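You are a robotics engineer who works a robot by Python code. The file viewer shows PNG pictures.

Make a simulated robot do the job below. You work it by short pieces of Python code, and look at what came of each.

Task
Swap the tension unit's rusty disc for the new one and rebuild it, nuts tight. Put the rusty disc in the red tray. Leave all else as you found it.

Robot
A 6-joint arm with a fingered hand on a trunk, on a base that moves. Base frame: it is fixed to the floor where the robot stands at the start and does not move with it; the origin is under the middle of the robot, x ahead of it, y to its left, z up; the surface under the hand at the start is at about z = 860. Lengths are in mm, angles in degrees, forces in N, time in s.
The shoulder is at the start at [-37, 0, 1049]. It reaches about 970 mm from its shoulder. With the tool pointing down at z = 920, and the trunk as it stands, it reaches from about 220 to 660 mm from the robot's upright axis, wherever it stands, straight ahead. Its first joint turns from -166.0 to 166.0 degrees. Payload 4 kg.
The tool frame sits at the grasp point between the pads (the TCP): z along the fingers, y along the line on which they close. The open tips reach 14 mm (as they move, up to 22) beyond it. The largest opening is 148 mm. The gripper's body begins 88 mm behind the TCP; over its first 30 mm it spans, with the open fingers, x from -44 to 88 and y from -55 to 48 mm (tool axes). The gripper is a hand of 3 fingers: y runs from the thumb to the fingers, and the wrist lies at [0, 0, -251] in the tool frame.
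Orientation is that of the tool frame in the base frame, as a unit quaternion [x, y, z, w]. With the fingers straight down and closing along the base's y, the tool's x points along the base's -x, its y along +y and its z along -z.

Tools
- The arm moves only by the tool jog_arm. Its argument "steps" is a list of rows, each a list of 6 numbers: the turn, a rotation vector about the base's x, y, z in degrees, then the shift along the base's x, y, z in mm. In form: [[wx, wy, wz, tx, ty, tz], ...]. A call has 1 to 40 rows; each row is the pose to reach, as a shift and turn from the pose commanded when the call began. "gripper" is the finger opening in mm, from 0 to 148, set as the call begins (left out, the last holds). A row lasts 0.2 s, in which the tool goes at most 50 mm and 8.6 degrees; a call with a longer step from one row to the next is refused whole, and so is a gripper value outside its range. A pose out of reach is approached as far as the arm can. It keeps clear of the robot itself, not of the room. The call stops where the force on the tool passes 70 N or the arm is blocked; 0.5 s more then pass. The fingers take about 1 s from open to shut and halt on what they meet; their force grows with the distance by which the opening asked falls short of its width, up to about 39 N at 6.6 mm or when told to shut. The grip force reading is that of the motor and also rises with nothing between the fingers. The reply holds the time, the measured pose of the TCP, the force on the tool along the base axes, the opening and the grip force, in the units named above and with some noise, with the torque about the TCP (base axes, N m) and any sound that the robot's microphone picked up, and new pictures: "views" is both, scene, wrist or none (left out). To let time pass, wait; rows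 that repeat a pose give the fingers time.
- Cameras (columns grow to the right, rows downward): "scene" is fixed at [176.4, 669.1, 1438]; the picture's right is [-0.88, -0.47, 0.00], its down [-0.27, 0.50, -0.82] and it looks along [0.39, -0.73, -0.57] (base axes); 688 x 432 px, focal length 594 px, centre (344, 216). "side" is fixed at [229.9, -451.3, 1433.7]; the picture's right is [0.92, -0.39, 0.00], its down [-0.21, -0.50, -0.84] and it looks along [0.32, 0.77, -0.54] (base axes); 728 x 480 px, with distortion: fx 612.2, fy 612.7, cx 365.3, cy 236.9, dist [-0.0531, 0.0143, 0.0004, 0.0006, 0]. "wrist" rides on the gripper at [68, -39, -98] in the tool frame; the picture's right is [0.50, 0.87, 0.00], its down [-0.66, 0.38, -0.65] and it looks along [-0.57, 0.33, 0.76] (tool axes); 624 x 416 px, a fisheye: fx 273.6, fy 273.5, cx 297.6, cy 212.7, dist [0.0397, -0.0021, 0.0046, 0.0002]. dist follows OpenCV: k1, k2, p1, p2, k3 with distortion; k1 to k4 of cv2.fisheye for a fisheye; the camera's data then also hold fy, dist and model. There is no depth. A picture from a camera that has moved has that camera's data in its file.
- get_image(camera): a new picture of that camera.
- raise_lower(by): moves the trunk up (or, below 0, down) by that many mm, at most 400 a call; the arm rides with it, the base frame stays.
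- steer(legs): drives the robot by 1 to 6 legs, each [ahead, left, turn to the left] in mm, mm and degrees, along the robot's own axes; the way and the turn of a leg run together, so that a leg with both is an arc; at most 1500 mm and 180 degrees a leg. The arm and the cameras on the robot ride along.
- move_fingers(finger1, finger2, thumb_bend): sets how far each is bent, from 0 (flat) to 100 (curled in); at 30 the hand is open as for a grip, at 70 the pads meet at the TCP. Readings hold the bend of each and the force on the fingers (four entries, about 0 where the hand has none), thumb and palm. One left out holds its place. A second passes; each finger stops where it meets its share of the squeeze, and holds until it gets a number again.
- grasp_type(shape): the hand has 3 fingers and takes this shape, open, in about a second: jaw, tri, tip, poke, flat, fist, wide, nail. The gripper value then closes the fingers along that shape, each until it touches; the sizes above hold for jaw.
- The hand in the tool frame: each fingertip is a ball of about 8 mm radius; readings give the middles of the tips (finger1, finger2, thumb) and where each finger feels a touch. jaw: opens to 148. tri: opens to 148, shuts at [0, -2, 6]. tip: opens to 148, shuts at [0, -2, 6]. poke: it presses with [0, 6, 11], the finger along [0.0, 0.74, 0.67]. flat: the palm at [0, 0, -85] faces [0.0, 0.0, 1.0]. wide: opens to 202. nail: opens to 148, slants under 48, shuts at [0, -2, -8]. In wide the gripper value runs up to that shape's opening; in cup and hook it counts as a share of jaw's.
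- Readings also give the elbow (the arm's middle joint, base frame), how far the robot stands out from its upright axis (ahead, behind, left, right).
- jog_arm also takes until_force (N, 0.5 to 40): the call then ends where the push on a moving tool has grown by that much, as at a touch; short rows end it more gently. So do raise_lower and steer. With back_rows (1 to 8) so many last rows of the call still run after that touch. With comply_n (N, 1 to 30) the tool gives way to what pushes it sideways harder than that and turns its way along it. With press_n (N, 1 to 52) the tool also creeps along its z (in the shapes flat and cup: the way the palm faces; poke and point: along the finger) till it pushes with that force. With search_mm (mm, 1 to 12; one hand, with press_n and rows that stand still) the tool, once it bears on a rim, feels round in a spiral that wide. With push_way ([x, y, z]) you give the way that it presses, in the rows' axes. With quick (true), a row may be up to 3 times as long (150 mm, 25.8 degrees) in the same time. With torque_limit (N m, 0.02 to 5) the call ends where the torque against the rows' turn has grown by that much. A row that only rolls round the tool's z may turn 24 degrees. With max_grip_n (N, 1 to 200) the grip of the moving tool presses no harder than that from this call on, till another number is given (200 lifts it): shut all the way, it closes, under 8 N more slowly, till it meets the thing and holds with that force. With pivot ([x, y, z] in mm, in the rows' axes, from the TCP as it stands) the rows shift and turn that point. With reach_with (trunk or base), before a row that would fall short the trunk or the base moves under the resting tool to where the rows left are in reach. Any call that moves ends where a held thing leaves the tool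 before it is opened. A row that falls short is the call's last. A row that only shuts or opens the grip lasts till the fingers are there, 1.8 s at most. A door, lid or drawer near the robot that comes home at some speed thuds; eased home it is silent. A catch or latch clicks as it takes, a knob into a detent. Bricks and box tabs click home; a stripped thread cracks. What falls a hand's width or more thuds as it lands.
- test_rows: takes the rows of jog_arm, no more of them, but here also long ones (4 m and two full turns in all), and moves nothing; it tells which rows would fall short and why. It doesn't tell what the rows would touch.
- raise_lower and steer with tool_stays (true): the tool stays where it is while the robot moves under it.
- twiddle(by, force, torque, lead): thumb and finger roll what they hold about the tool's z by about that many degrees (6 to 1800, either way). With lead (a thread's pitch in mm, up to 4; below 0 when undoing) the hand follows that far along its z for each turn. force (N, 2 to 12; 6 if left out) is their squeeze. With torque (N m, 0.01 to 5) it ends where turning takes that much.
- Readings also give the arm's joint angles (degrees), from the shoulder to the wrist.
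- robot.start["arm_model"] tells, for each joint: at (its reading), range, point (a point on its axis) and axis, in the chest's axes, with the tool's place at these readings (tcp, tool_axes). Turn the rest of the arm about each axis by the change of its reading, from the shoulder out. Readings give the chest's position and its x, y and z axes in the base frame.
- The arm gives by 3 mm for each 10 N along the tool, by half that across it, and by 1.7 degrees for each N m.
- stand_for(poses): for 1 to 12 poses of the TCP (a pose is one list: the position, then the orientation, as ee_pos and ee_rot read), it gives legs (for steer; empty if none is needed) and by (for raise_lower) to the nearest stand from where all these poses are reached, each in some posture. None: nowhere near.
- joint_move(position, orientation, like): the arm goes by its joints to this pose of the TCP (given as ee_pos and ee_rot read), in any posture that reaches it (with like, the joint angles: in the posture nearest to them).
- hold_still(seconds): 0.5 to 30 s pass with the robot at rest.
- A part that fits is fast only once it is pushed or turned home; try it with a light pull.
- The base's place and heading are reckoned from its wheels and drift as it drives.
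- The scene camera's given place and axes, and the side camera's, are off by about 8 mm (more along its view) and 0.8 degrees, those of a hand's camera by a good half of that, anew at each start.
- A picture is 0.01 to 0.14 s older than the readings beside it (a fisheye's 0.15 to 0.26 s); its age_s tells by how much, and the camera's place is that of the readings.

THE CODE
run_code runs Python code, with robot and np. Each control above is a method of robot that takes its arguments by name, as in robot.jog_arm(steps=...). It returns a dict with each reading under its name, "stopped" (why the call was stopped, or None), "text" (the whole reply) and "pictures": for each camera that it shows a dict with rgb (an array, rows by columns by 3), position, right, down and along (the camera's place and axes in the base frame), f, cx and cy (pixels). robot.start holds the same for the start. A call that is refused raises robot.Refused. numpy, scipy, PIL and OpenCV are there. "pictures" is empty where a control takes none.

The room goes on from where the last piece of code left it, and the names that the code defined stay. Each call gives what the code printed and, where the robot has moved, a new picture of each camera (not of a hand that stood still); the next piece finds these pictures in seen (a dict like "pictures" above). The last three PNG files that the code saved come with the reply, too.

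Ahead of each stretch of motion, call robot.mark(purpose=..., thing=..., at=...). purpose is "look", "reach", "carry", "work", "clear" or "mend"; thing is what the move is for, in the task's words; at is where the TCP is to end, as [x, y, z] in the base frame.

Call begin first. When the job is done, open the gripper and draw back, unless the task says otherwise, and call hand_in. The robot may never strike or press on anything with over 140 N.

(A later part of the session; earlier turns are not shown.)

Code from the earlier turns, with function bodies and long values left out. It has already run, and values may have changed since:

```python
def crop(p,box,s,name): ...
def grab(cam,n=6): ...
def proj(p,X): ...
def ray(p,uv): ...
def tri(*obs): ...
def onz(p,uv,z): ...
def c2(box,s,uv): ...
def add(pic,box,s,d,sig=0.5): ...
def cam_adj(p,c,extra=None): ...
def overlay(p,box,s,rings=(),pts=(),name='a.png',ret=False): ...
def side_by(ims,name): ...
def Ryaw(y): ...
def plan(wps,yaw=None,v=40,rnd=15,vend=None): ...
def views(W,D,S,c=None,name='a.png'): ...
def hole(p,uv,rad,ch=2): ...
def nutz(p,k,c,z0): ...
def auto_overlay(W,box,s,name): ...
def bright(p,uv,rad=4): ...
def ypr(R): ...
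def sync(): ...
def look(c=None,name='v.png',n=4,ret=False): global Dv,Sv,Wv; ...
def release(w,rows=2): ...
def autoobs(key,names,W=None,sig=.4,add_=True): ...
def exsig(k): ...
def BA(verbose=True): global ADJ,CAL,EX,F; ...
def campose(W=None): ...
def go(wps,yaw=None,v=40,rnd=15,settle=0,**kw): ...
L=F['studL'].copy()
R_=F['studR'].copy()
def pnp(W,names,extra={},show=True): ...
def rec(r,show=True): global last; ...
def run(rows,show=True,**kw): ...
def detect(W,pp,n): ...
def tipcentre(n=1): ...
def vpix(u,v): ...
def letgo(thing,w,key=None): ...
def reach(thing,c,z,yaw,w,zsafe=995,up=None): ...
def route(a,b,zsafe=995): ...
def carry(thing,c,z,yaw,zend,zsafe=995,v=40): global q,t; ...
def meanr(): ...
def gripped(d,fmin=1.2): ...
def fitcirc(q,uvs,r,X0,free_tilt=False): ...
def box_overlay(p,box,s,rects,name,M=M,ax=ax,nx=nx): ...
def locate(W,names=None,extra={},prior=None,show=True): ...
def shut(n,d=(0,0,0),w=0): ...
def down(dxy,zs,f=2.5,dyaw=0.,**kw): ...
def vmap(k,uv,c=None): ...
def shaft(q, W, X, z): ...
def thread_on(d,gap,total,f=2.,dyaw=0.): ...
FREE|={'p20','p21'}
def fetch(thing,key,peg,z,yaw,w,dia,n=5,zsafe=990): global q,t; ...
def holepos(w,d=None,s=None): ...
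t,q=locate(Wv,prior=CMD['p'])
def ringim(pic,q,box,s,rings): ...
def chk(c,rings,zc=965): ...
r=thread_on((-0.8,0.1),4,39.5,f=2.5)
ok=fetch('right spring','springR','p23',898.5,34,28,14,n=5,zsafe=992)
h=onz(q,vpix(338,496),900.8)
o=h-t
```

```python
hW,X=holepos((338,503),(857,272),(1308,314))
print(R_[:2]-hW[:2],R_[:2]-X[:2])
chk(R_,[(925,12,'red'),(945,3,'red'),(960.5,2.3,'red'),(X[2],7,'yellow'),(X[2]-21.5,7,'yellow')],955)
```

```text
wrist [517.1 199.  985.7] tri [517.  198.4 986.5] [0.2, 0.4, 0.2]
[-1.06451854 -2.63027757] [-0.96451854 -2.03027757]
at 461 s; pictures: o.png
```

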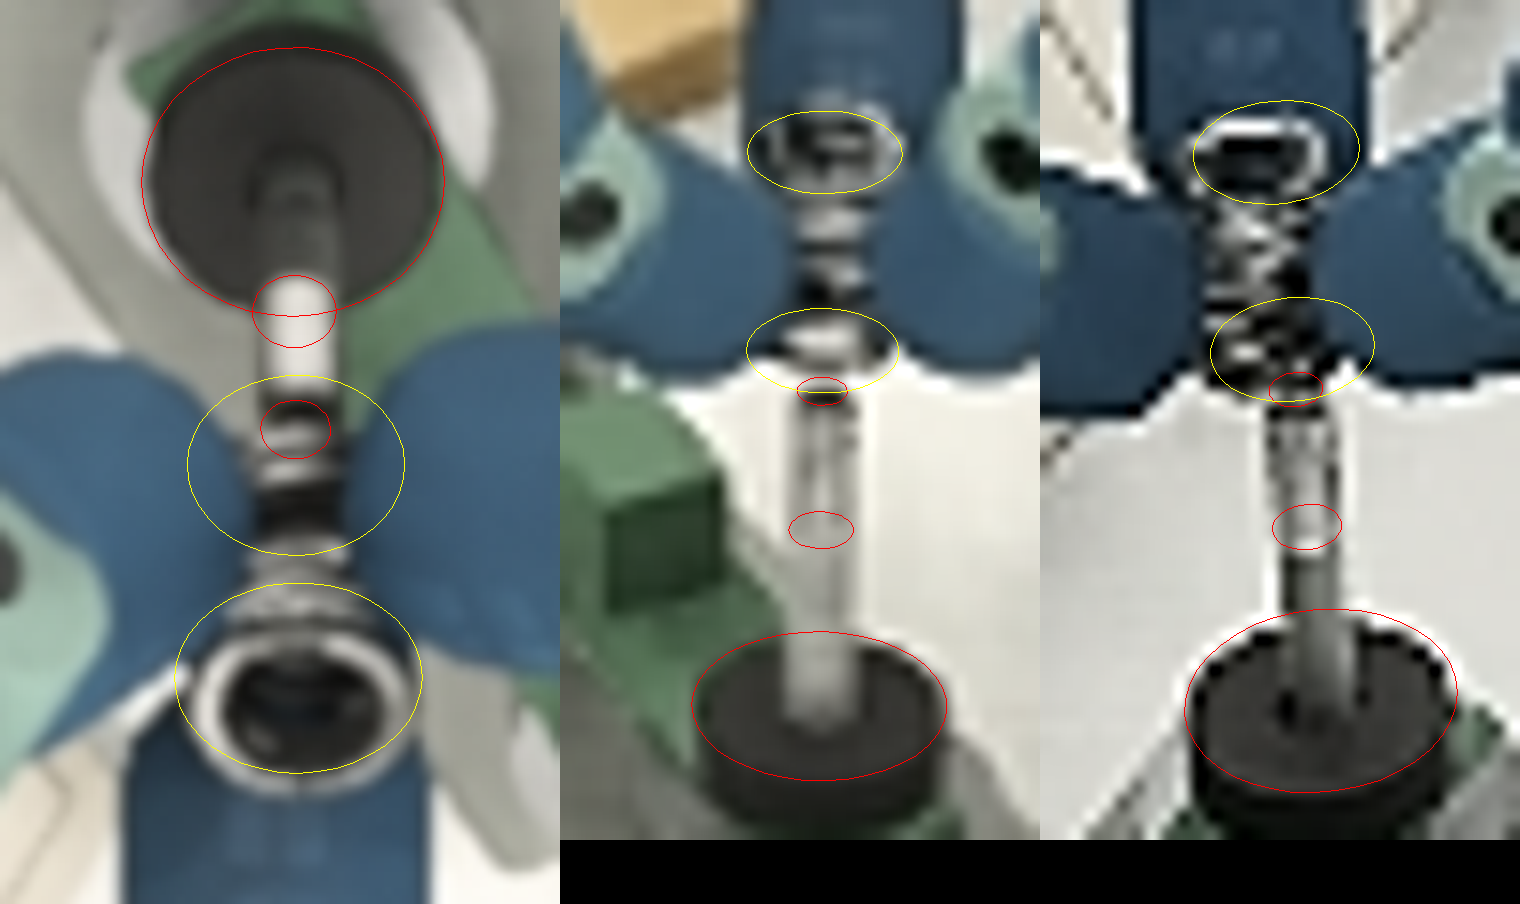

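```python
r=thread_on((-0.9,-2.0),4.5,39.8,f=2.5)
print(r['stopped']);look()
```

```text
t 465.7 pos [517.0, 194.3, 945.3] ypr [34.3, 0.1, -0.0] F [-0.1, -0.3, 2.0] w 10.1 ff [3.3, 4.6, 0.0, 0.0, 4.0, 0.0] J6 -147.9 
   tips [[11.9, 6.2, 5.1], [-12.0, 6.4, 5.9], [0.2, -10.8, 6.5]] ['touch: [[7.0, 4.5, 4.7], [-5.9, 4.4, 5.8], [0.5, -5.0, 6.5]]'] 
went down 39.52 to [516.76 194.63 942.43]
None
campose [515.99 194.27 945.01] [34.18 -0.05 -0.06] cmd [516.76 194.63 942.43]
at 466 s; pictures: scene, wrist, side, v.png
```

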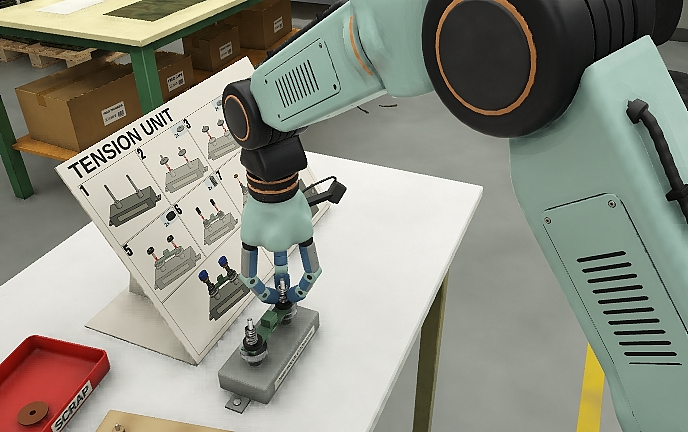

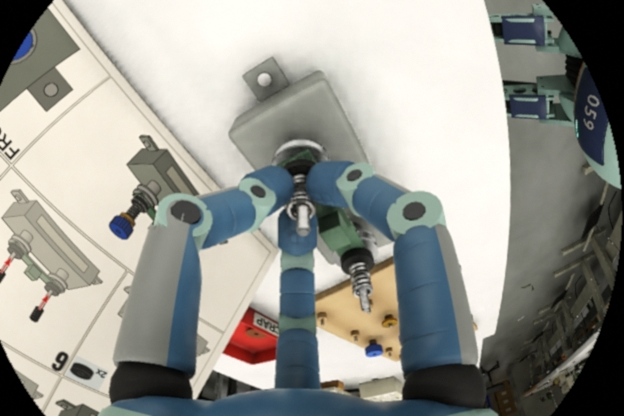

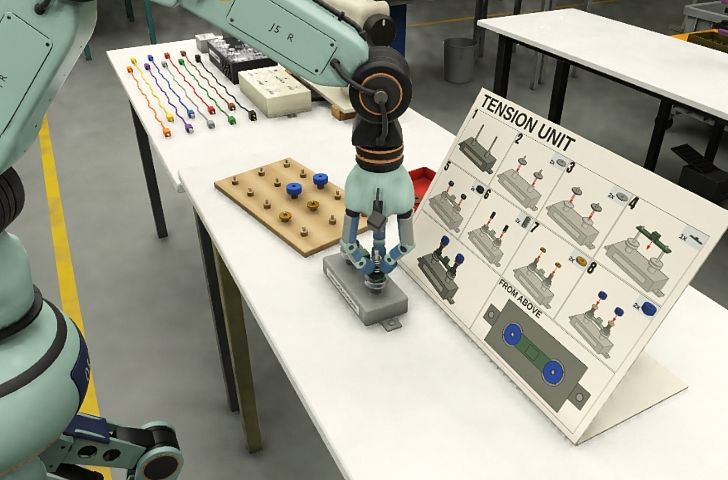

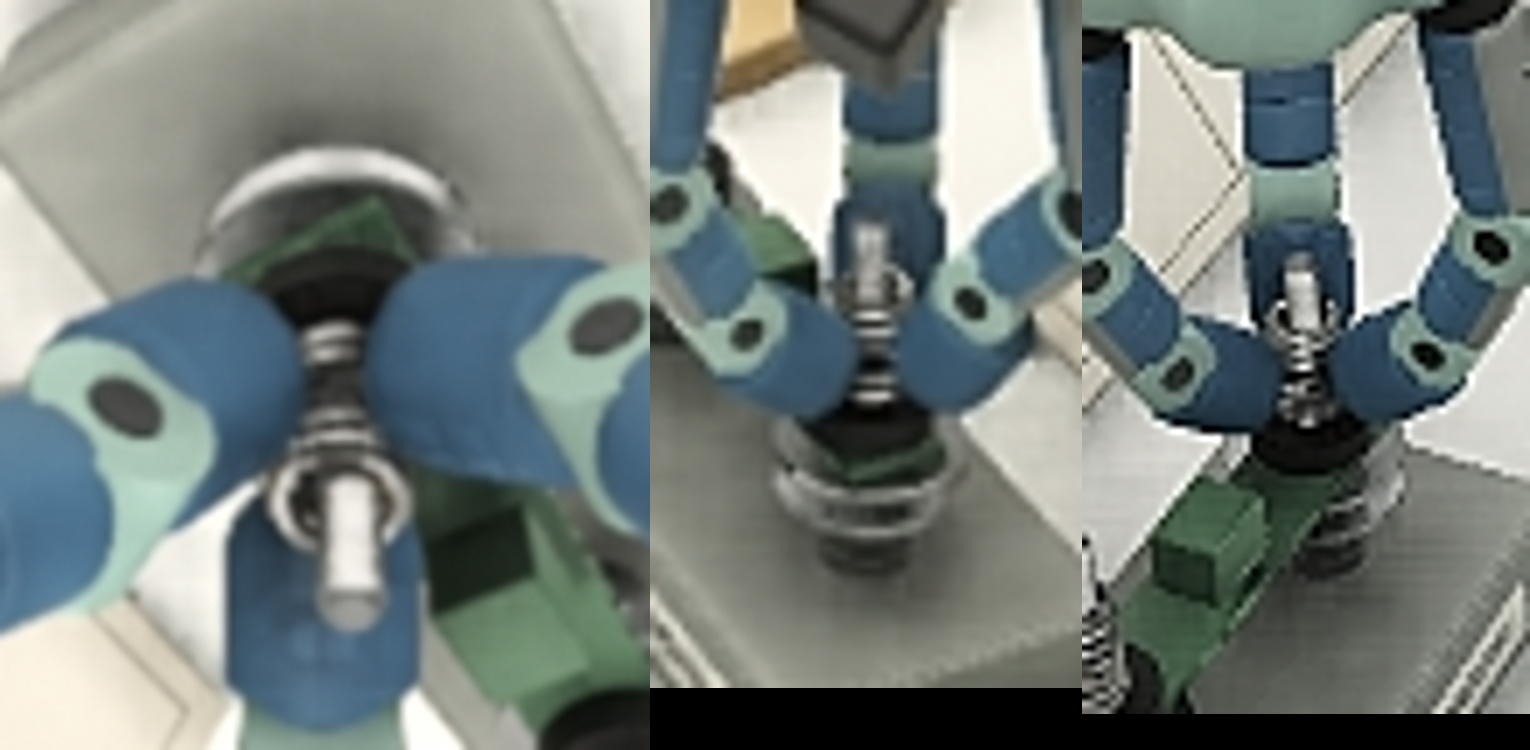

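```python
letgo('right spring',28)
ok=fetch('left washer','washerL','p01',887.7,34,33,22,n=5,zsafe=992);print(ok,t)
```

```text
t 466.9 pos [516.9, 194.5, 943.0] ypr [34.3, 0.1, -0.0] F [0.2, -0.2, 0.7] w 28.7 ff [0.1, 0.0, 0.1, 0.1, 0.0, 0.0] J6 -147.9 
   tips [[18.8, 10.6, 5.9], [-18.7, 10.9, 6.4], [0.2, -21.6, 6.3]] ['mean force: [0.1, 0.01, 0.72]'] 
locate [517.38 194.7  943.05] cmd [516.76 194.63 942.43] corr [ 1.53  0.71 -0.03  0.01 -0.02 -0.  ] {'scrR': 0.1}
t 470.2 pos [456.6, 464.2, 888.2] ypr [34.3, 0.1, -0.0] F [-0.3, -0.4, -0.6] w 32.6 ff [0.0, 0.0, 0.0, 0.1, 0.0, 0.1] J6 -111.5 
   tips [[21.1, 12.5, 6.4], [-20.5, 11.9, 6.0], [-0.3, -24.7, 6.7]] ['mean force: [0.17, -0.01, 0.05]'] 
campose [458.38 462.99 888.71] [34.13  0.05 -0.09] cmd [457.75 463.91 887.7 ]
locate [456.41 462.49 887.6 ] cmd [457.75 463.91 887.7 ] corr [-1.92 -0.45 -1.05 -0.03  0.02  0.01] {'p00': 0.3, 'p01': 0.3, 'p02': 0.1, 'p03': 0.3, 'p11': 0.2}
error [1.34 1.42 0.1 ]
t 471.4 pos [458.0, 465.4, 888.6] ypr [34.3, 0.1, -0.0] F [-0.1, 0.6, -0.4] w 18.8 ff [3.7, 3.4, 0.1, 0.0, 3.6, 0.0] J6 -111.3 
   tips [[15.4, 8.6, 5.9], [-13.8, 8.2, 6.0], [0.2, -16.3, 5.8]] ['mean force: [0.31, -0.21, 0.37]', 'touch: [[10.0, 4.7, 5.9], [-9.3, 5.7, 6.2], [-0.7, -10.2, 5.5]]'] 
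grip dia ~ 21.9 OK
campose [458.05 465.53 888.43] [ 3.42e+01  2.00e-02 -9.00e-02] cmd [457.48 463.63 887.68]
locate [458.06 463.71 887.54] cmd [457.48 463.63 887.68] corr [ 0.01 -1.79 -0.86 -0.02  0.   -0.  ] {'p00': 0.2, 'p01': 0.2, 'p02': 0.1, 'p10': 0.1, 'p11': 0.2}
True [458.05820997 463.71351605 887.54233625]
at 471 s; pictures: scene, wrist, side, v0.png
```

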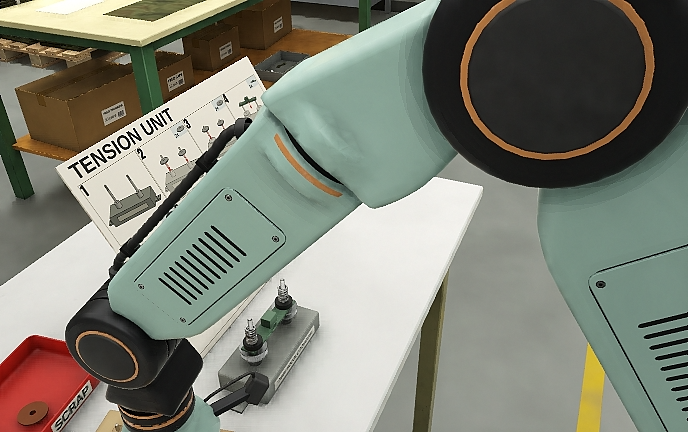

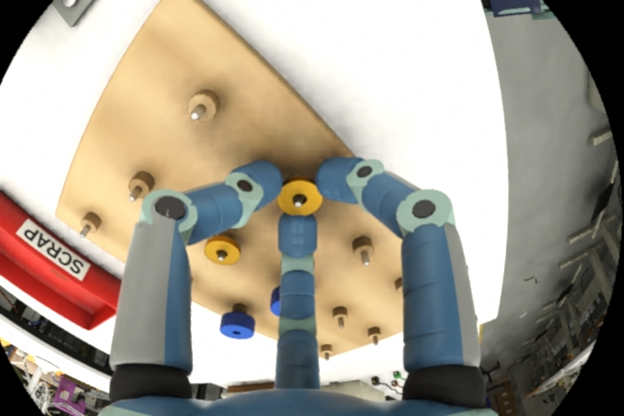

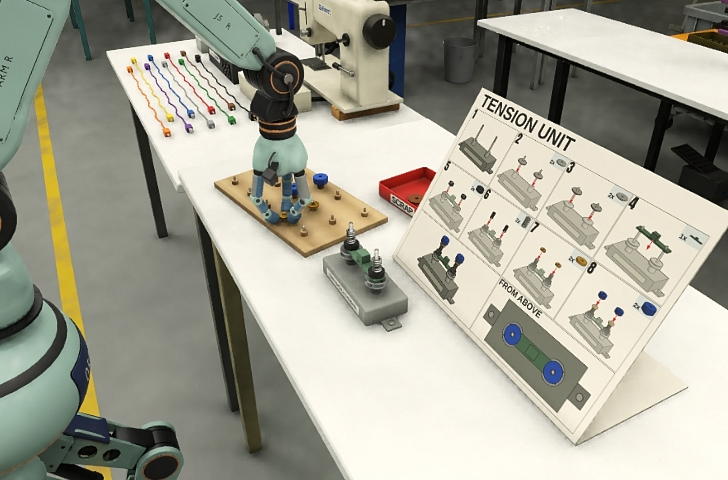

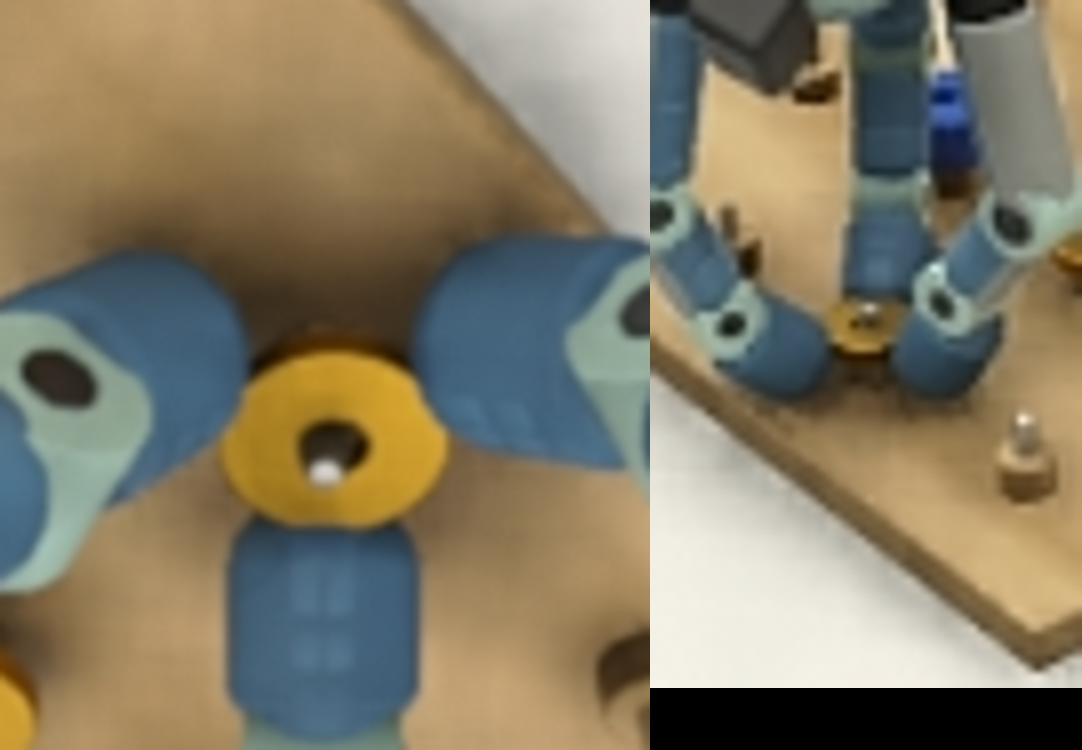

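```python
h=onz(q,vpix(334,446),883.4);o=h-t;HD=o[2];print(h,o)
carry('left washer',L[:2]-o[:2],973,34,954.4,zsafe=993,v=36)
gripped(22)
```

```text
[456.8 463.9 883.4] [-1.25820997  0.18648395 -4.14233625]
t 474.1 pos [511.9, 276.8, 972.8] ypr [34.3, 0.1, -0.0] F [-0.1, -0.6, -0.2] w 18.9 ff [3.1, 2.8, 0.0, 0.0, 3.3, 0.1] J6 -138.2 
   tips [[15.4, 8.6, 5.9], [-15.2, 7.9, 4.5], [0.2, -16.3, 5.8]] ['mean force: [-0.09, -0.22, 0.17]', 'touch: [[9.9, 4.8, 5.8], [-9.5, 5.9, 5.8], [-0.5, -9.8, 6.1]]'] 
campose [510.96 277.19 974.11] [34.22 -0.06 -0.06] cmd [511.06 275.92 973.  ]
locate [511.66 276.21 973.07] cmd [511.06 275.92 973.  ] corr [ 0.69 -0.95 -1.02 -0.02 -0.01 -0.  ] {'p10': 0.1, 'studR': 0.0}
grip dia ~ 22.7 OK
at 474 s; pictures: scene, wrist, side, v.png
```

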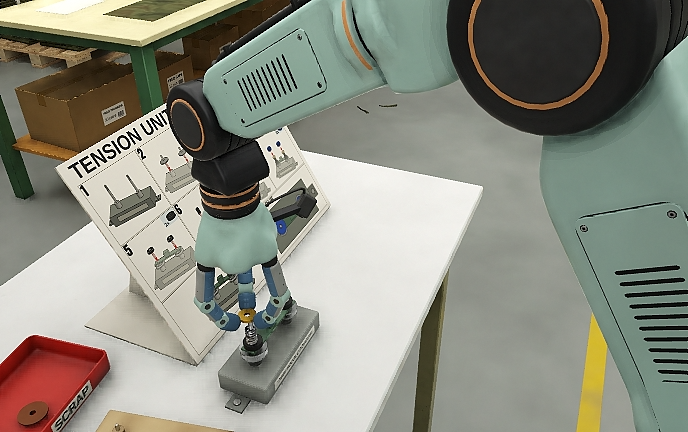

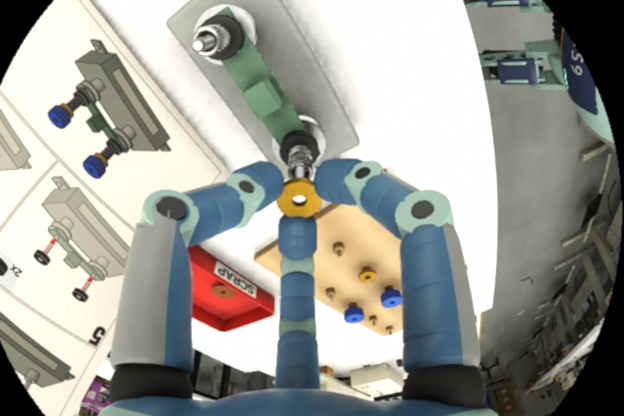

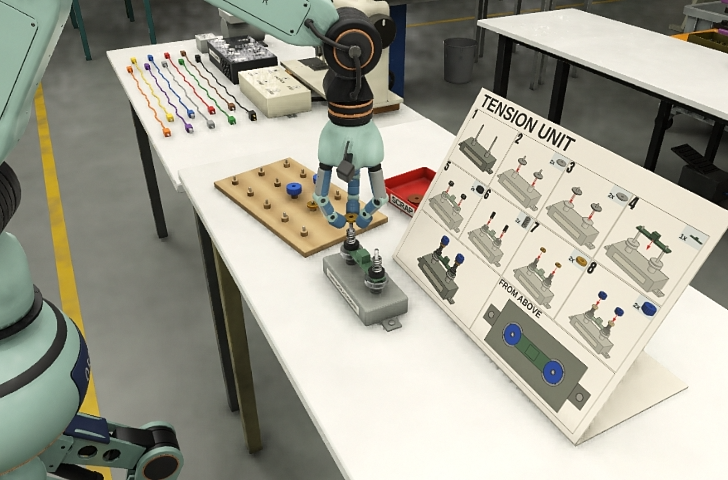

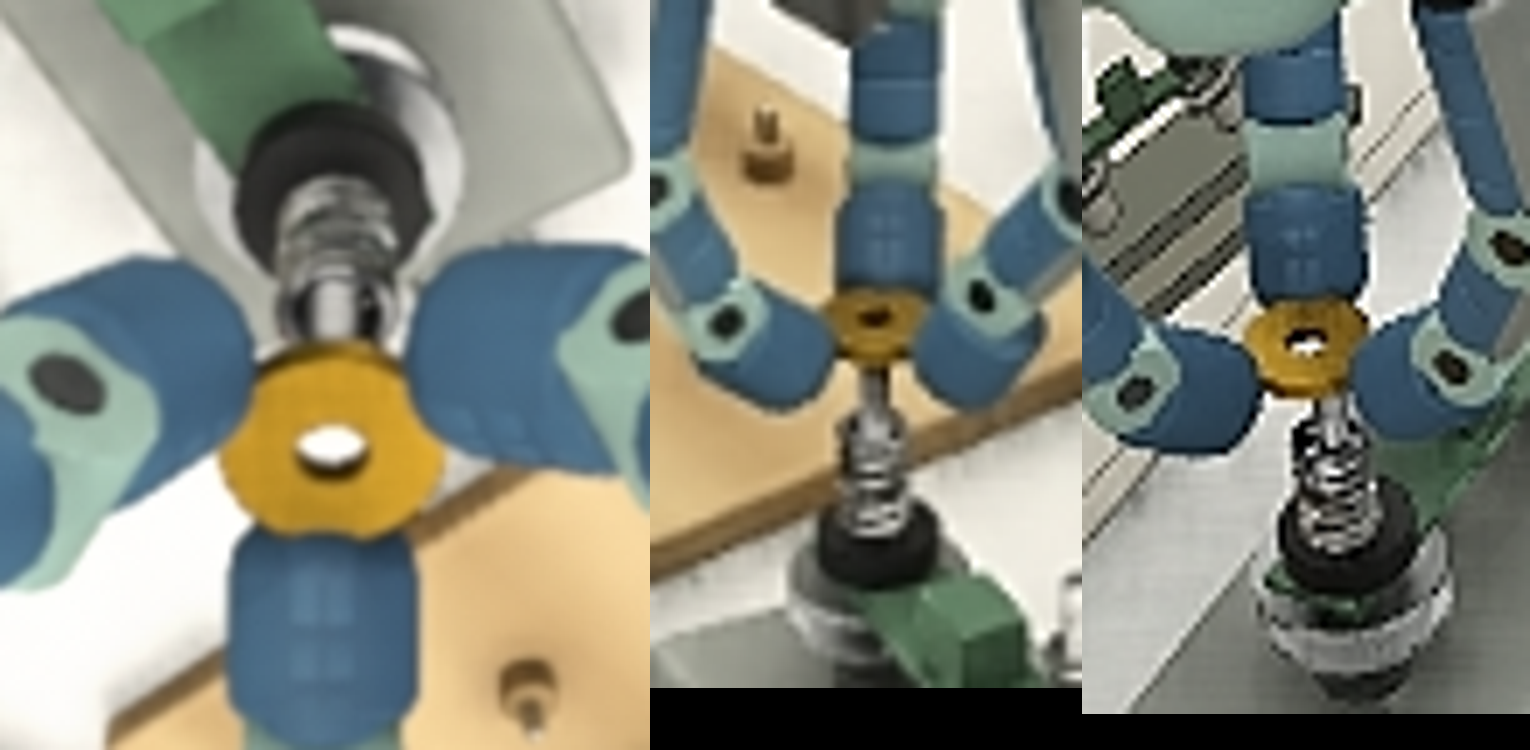

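```python
hW,X=holepos((332,451),(876,317),(1304,341))
print(L[:2]-hW[:2],L[:2]-X[:2])
chk(L,[(924.3,12,'red'),(946,7,'red'),(960.5,2.3,'red'),(X[2],11,'yellow'),(X[2],3.5,'yellow'),(X[2]-4,11,'yellow')],955)
```

```text
wrist [510.9 276.9 968.9] tri [511.4 278.2 968.3] [0.7, 0.5, 0.4]
[-1.1020053  -0.79586807] [-1.6020053  -2.09586807]
at 474 s; pictures: o.png
```

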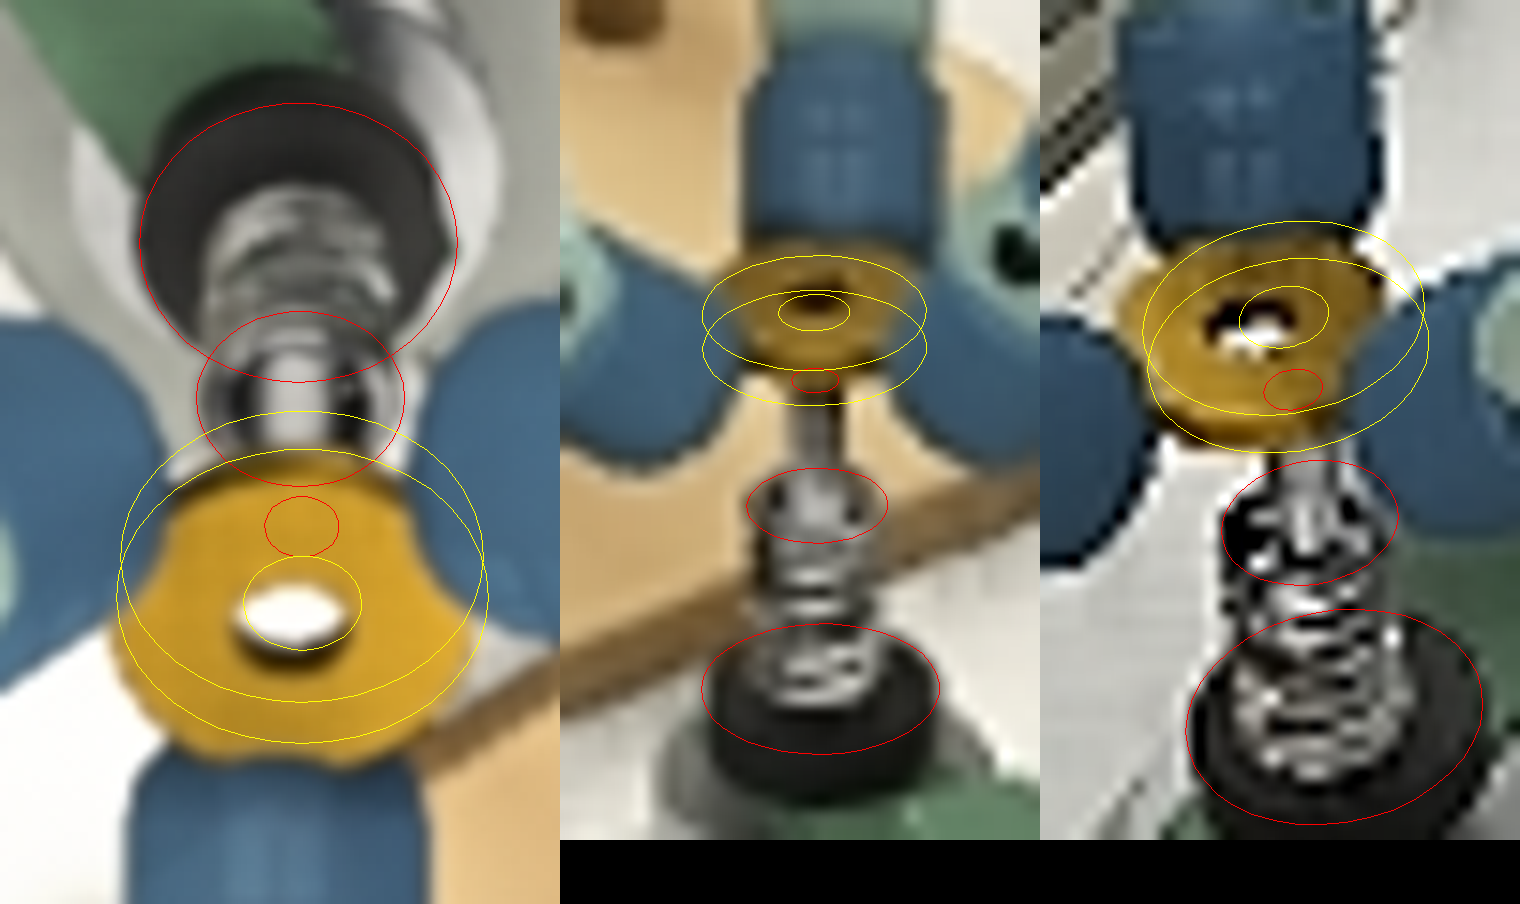

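```python
r=thread_on((-1.45,-1.9),4.5,18.4,f=2.0)
print(r['stopped']);look()
```

```text
t 478.1 pos [510.5, 275.5, 955.0] ypr [34.3, 0.1, -0.0] F [0.2, -0.3, 1.0] w 18.9 ff [3.2, 3.1, 0.0, 0.1, 3.5, 0.1] J6 -138.5 
   tips [[15.4, 8.6, 5.9], [-15.2, 7.9, 4.5], [0.2, -16.3, 5.8]] ['touch: [[9.4, 4.9, 6.1], [-8.9, 5.7, 4.4], [0.1, -10.0, 5.7]]'] STOP: stopped in row 16: the force on the tool changed by as much as was asked; the commanded pose now lies on the r
went down 19.79 to [510.21 274.31 953.27]
stopped in row 16: the force on the tool changed by as much as was asked; the commanded pose now lies on the row's line, as far along as the tool got
campose [509.6  275.   954.32] [ 3.416e+01  2.000e-02 -1.000e-01] cmd [510.21 274.31 953.27]
at 478 s; pictures: scene, wrist, side, v.png
```

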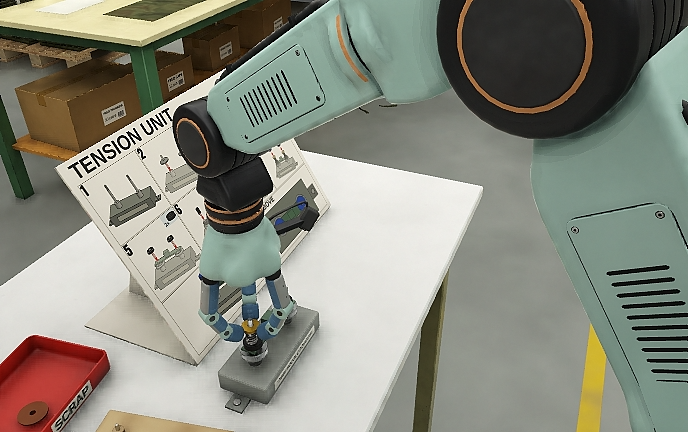

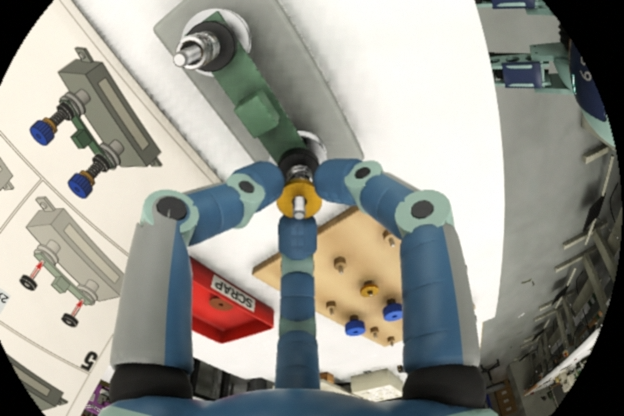

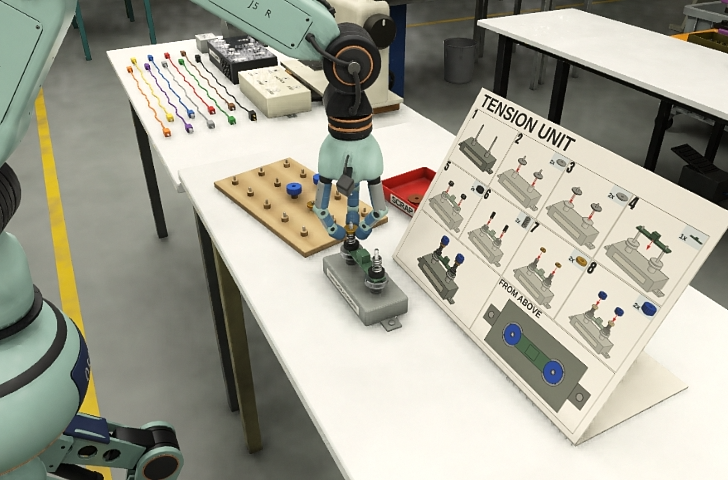

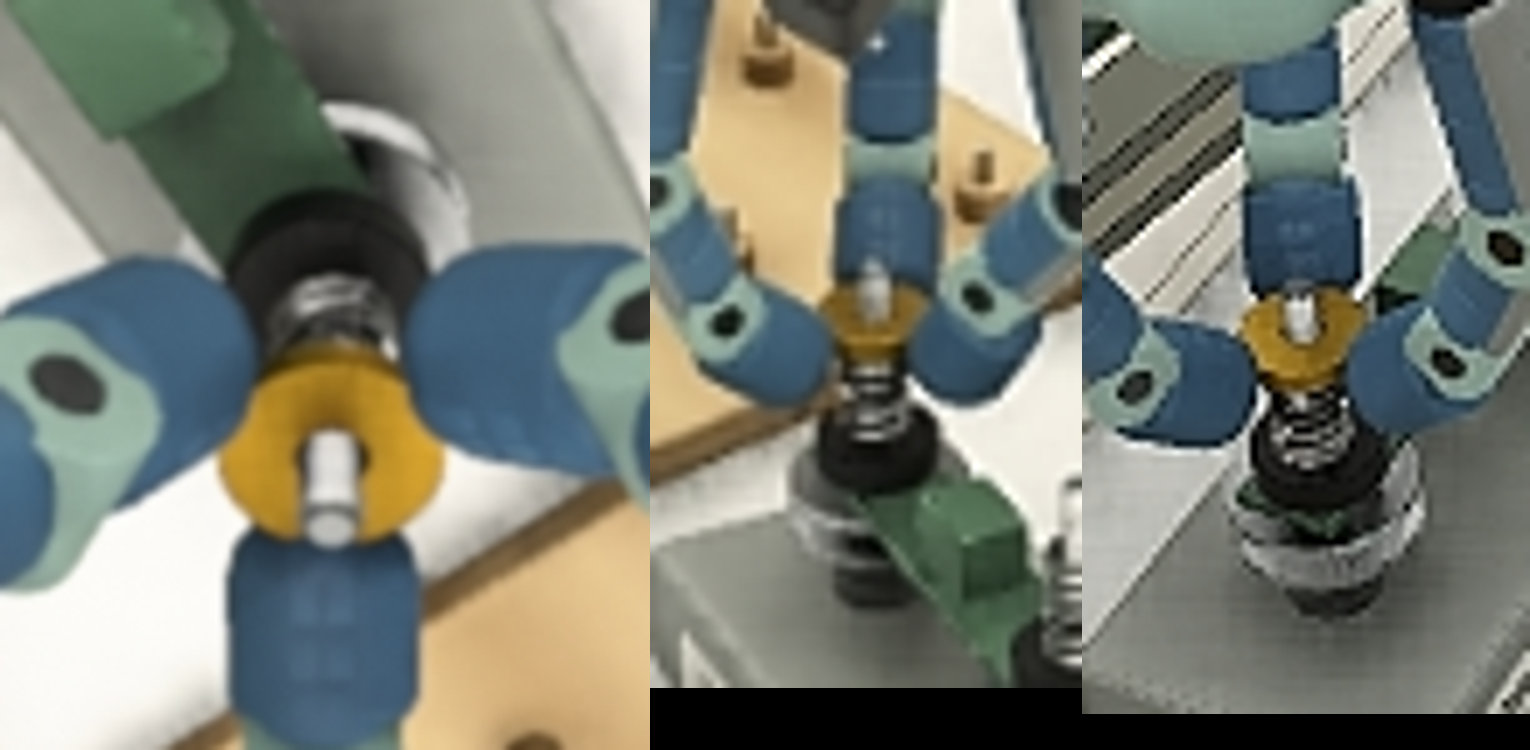

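```python
letgo('left washer',33)
ok=fetch('right washer','washerR','p11',887.7,34,33,22,n=5,zsafe=992);print(ok,t)
```

```text
t 479.3 pos [510.6, 275.5, 954.6] ypr [34.3, 0.1, -0.0] F [0.8, 0.5, 0.4] w 32.7 ff [0.0, 0.0, 0.1, 0.0, 0.1, 0.0] J6 -138.5 
   tips [[21.5, 12.5, 6.2], [-20.3, 12.9, 5.6], [-0.3, -25.1, 6.2]] ['mean force: [0.12, 0.05, 0.46]'] 
locate [510.21 274.54 953.76] cmd [510.21 274.31 953.27] corr [ 0.72 -0.46 -0.12 -0.03  0.01  0.07] {'p00': 0.4, 'p10': 0.2, 'studR': 0.2}
t 482.0 pos [515.3, 482.6, 888.8] ypr [34.3, 0.1, -0.0] F [-0.2, 1.5, 0.8] w 32.7 ff [0.0, 0.0, 0.0, 0.0, 0.0, 0.0] J6 -110.8 
   tips [[21.5, 12.5, 6.2], [-20.3, 12.9, 5.6], [-0.3, -25.1, 6.2]] ['mean force: [0.22, -0.19, -0.32]'] 
campose [514.46 482.77 888.63] [34.18  0.08 -0.06] cmd [515.27 480.8  887.7 ]
locate [514.96 481.82 887.52] cmd [515.27 480.8  887.7 ] corr [ 0.46 -0.89 -1.07 -0.04 -0.02 -0.  ] {'p01': 0.1, 'p03': 0.2, 'p10': 0.2, 'p11': 0.2, 'p13': 0.2, 'p20': 0.2, 'p21': 0.2}
error [ 0.31 -1.02  0.18]
t 484.2 pos [516.6, 481.7, 888.4] ypr [34.3, 0.1, -0.0] F [0.5, -1.3, -0.2] w 15.5 ff [4.8, 4.8, 0.0, 0.0, 6.2, 0.1] J6 -110.9 
   tips [[14.9, 9.6, 4.4], [-14.9, 8.1, 6.0], [0.3, -14.3, 5.3]] ['mean force: [0.94, -1.05, -0.01]', 'touch: [[10.2, 5.1, 6.3], [-9.5, 5.3, 6.1], [0.1, -10.2, 6.2]]'] 
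grip dia ~ 21.4 OK
campose [515.83 480.63 888.08] [ 3.41e+01 -2.00e-02 -6.00e-02] cmd [515.21 481.   887.66]
locate [515.27 480.42 887.54] cmd [515.21 481.   887.66] corr [-0.56 -0.18 -0.52 -0.03 -0.03  0.04] {'p01': 0.1, 'p02': 0.1, 'p03': 0.1, 'p10': 0.2, 'p11': 0.1, 'p20': 0.1, 'p21': 0.3}
True [515.26728862 480.42315077 887.53837676]
at 484 s; pictures: scene, wrist, side, v0.png
```

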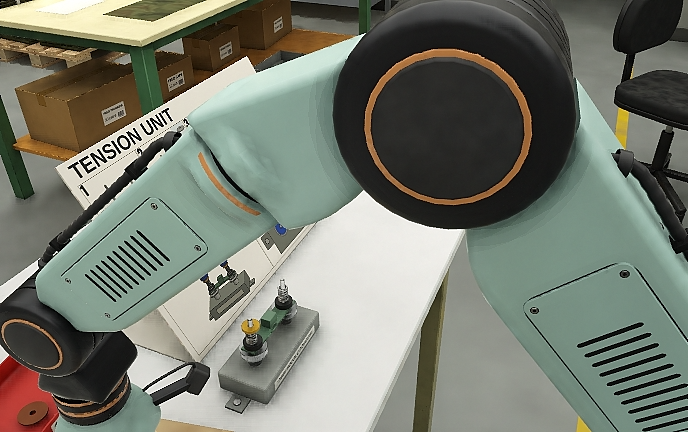

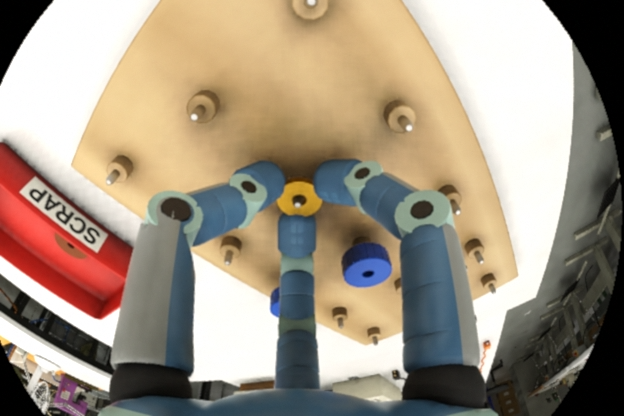

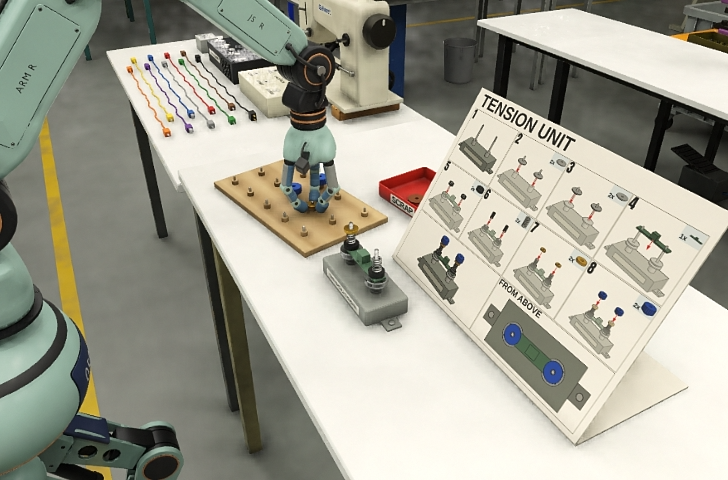

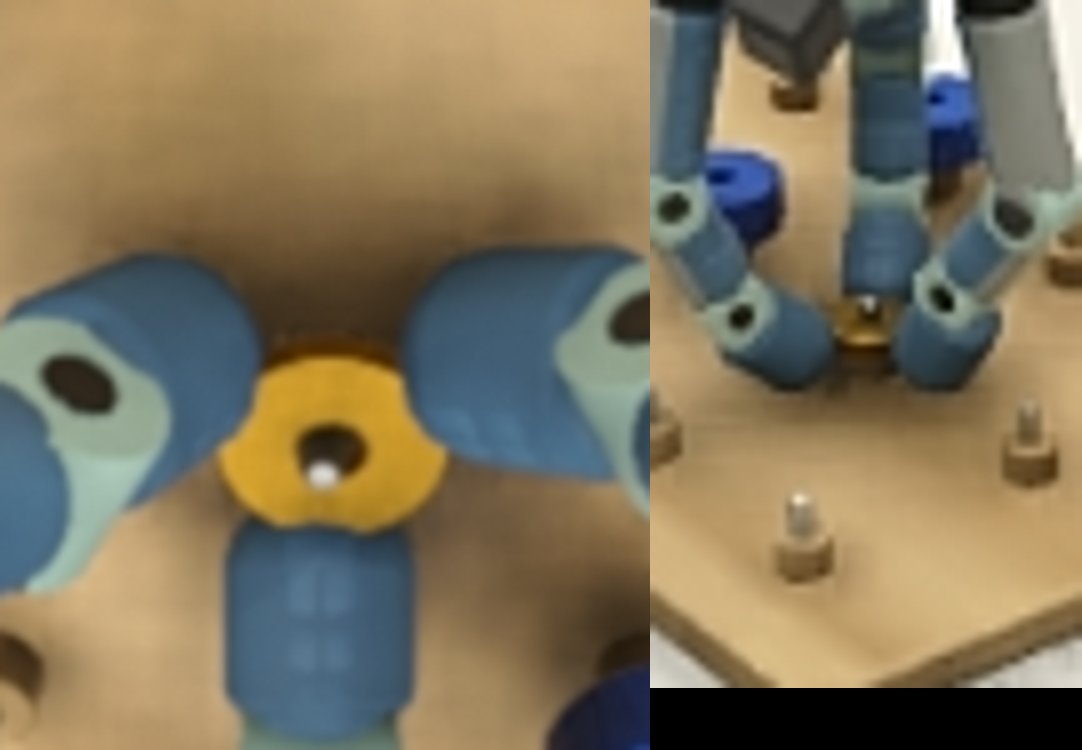

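```python
h=onz(q,vpix(332,451),883.4);o=h-t;HD=o[2];print(h,o)
carry('right washer',R_[:2]-o[:2]-[0.4,0.6],973,34,954.4,zsafe=995,v=36)
gripped(22)
```

```text
[514.5 481.1 883.4] [-0.76728862  0.67684923 -4.13837676]
t 487.8 pos [517.3, 196.5, 974.5] ypr [34.3, 0.1, -0.0] F [-0.3, -0.2, -0.2] w 15.1 ff [4.1, 3.9, 0.0, 0.0, 4.9, 0.1] J6 -147.8 
   tips [[16.0, 9.2, 6.1], [-14.8, 9.3, 5.7], [0.3, -14.3, 5.3]] ['mean force: [0.12, 0.33, -0.06]', 'touch: [[10.0, 6.2, 6.4], [-10.2, 4.9, 6.1], [0.9, -8.8, 5.6]]'] 
campose [516.59 194.69 974.91] [34.23  0.09 -0.07] cmd [516.4  195.09 973.  ]
locate [516.24 194.98 973.92] cmd [516.4  195.09 973.  ] corr [-0.33  0.29 -0.99  0.    0.01  0.  ] {'scrR': 0.0}
grip dia ~ 22.2 OK
at 488 s; pictures: scene, wrist, side, v.png
```

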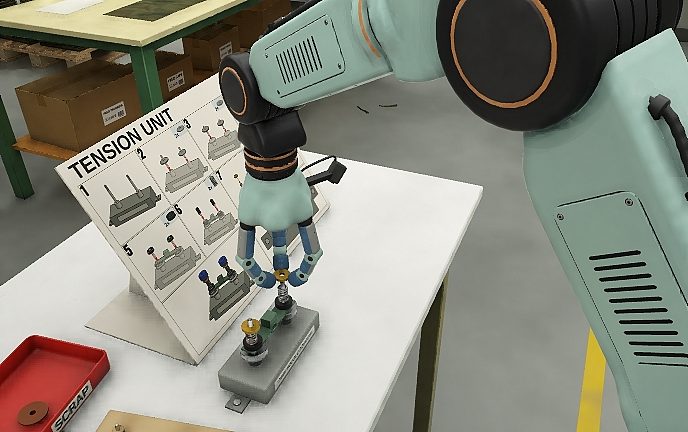

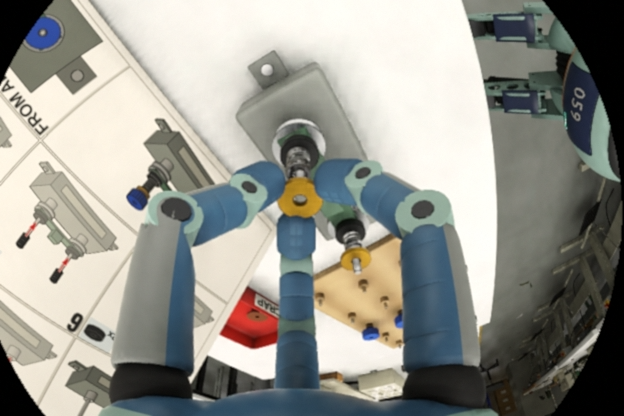

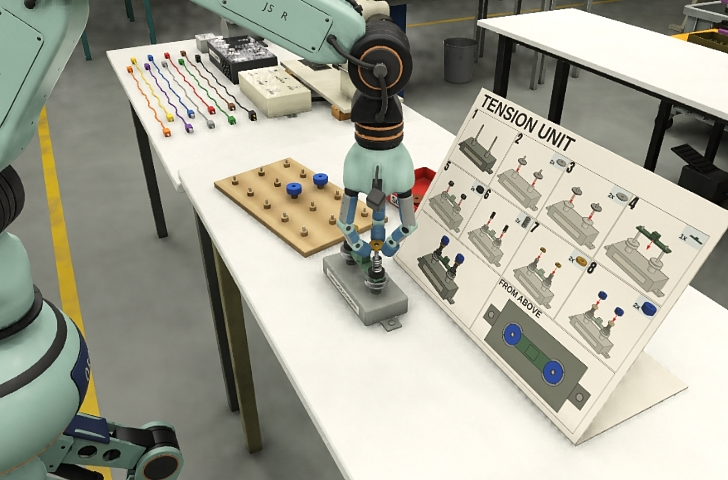

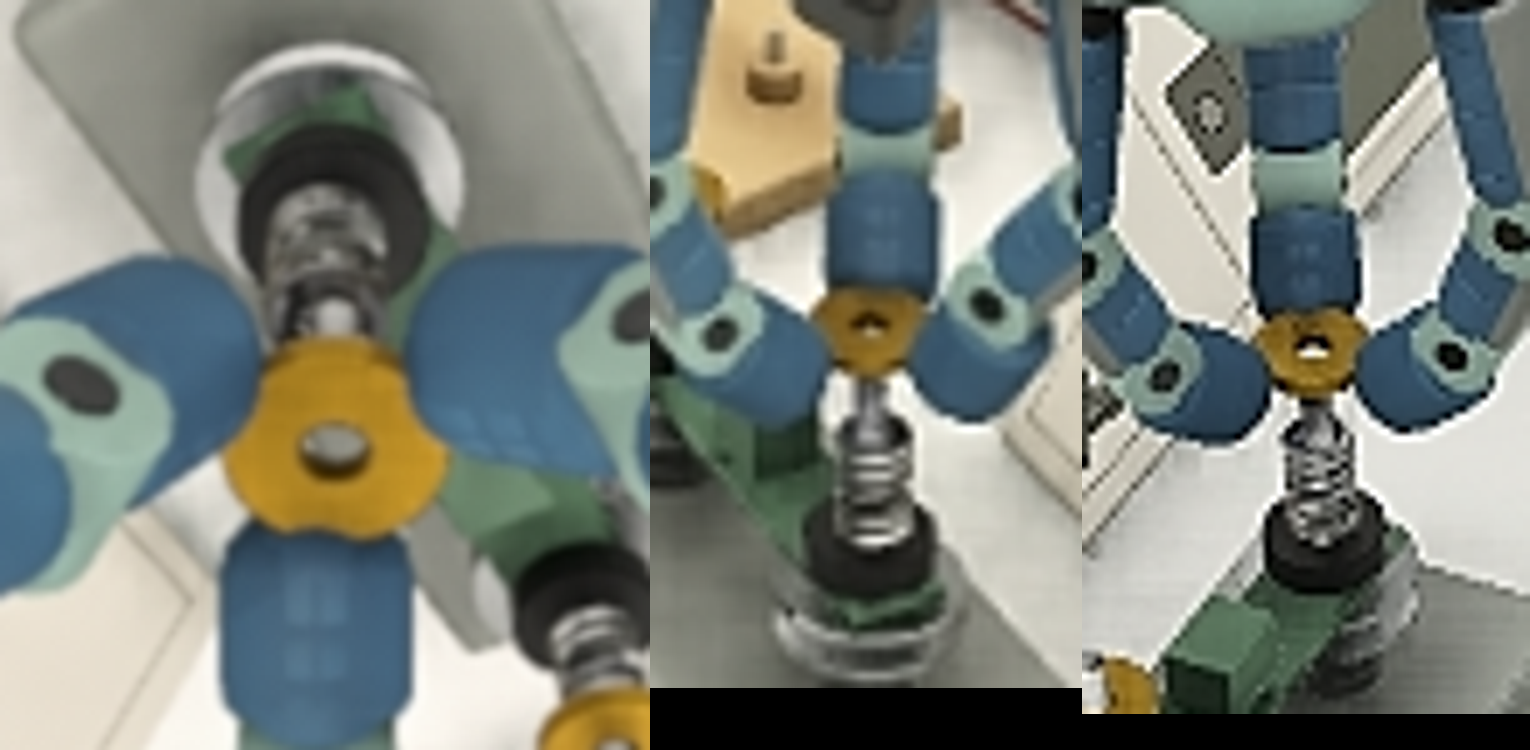

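```python
hW,X=holepos((335,449),(870,325),(1312,345))
print(R_[:2]-hW[:2],R_[:2]-X[:2])
chk(R_,[(924.3,12,'red'),(946,7,'red'),(960.5,2.3,'red'),(X[2],11,'yellow'),(X[2],3.5,'yellow'),(X[2]-4,11,'yellow')],955)
```

```text
wrist [515.1 195.6 969.8] tri [515.7 196.3 968.2] [0.4, 0.4, 0.1]
[0.93548146 0.76972243] [0.33548146 0.06972243]
at 488 s; pictures: o.png
```

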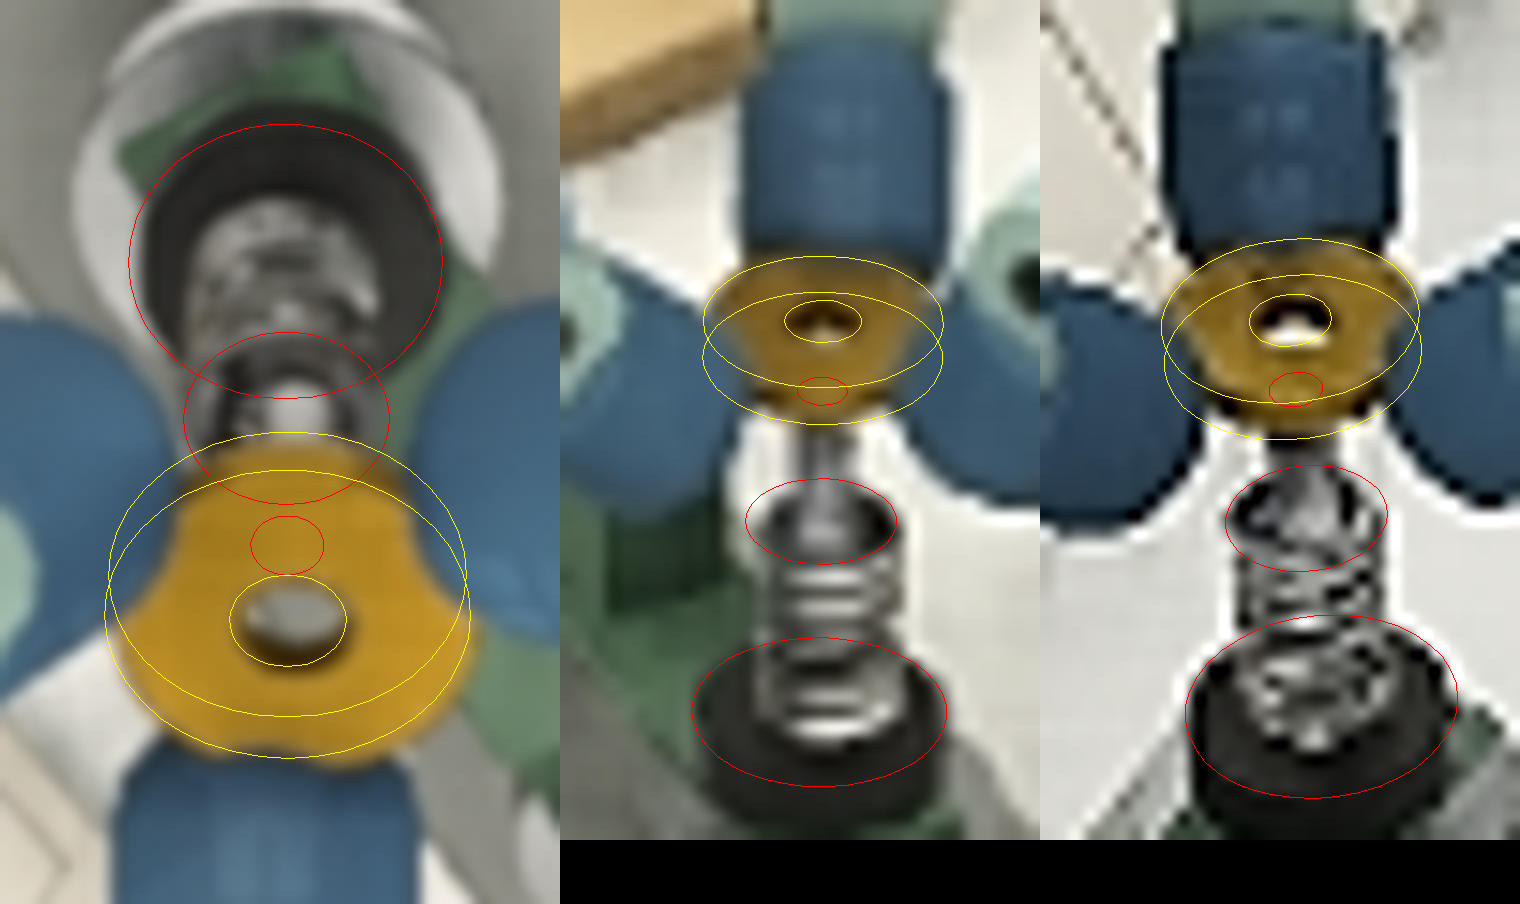

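```python
r=thread_on((0.2,0.1),4.2,18.2,f=2.0)
print(r['stopped']);look()
```

```text
t 491.5 pos [517.1, 196.3, 956.0] ypr [34.3, 0.1, -0.0] F [-0.3, 0.9, 0.8] w 16.3 ff [5.2, 5.0, 0.0, 0.1, 5.6, 0.1] J6 -147.8 
   tips [[14.9, 9.1, 4.3], [-14.8, 8.0, 4.2], [0.3, -14.3, 5.3]] ['touch: [[10.3, 5.6, 4.5], [-10.9, 5.2, 6.2], [-0.1, -8.7, 5.9]]'] STOP: stopped in row 15: the force on the tool changed by as much as was asked; the commanded pose now lies on the r
went down 19.6 to [516.44 195.08 954.33]
stopped in row 15: the force on the tool changed by as much as was asked; the commanded pose now lies on the row's line, as far along as the tool got
campose [515.93 195.42 955.32] [34.22  0.13 -0.05] cmd [516.44 195.08 954.33]
at 492 s; pictures: scene, wrist, side, v.png
```

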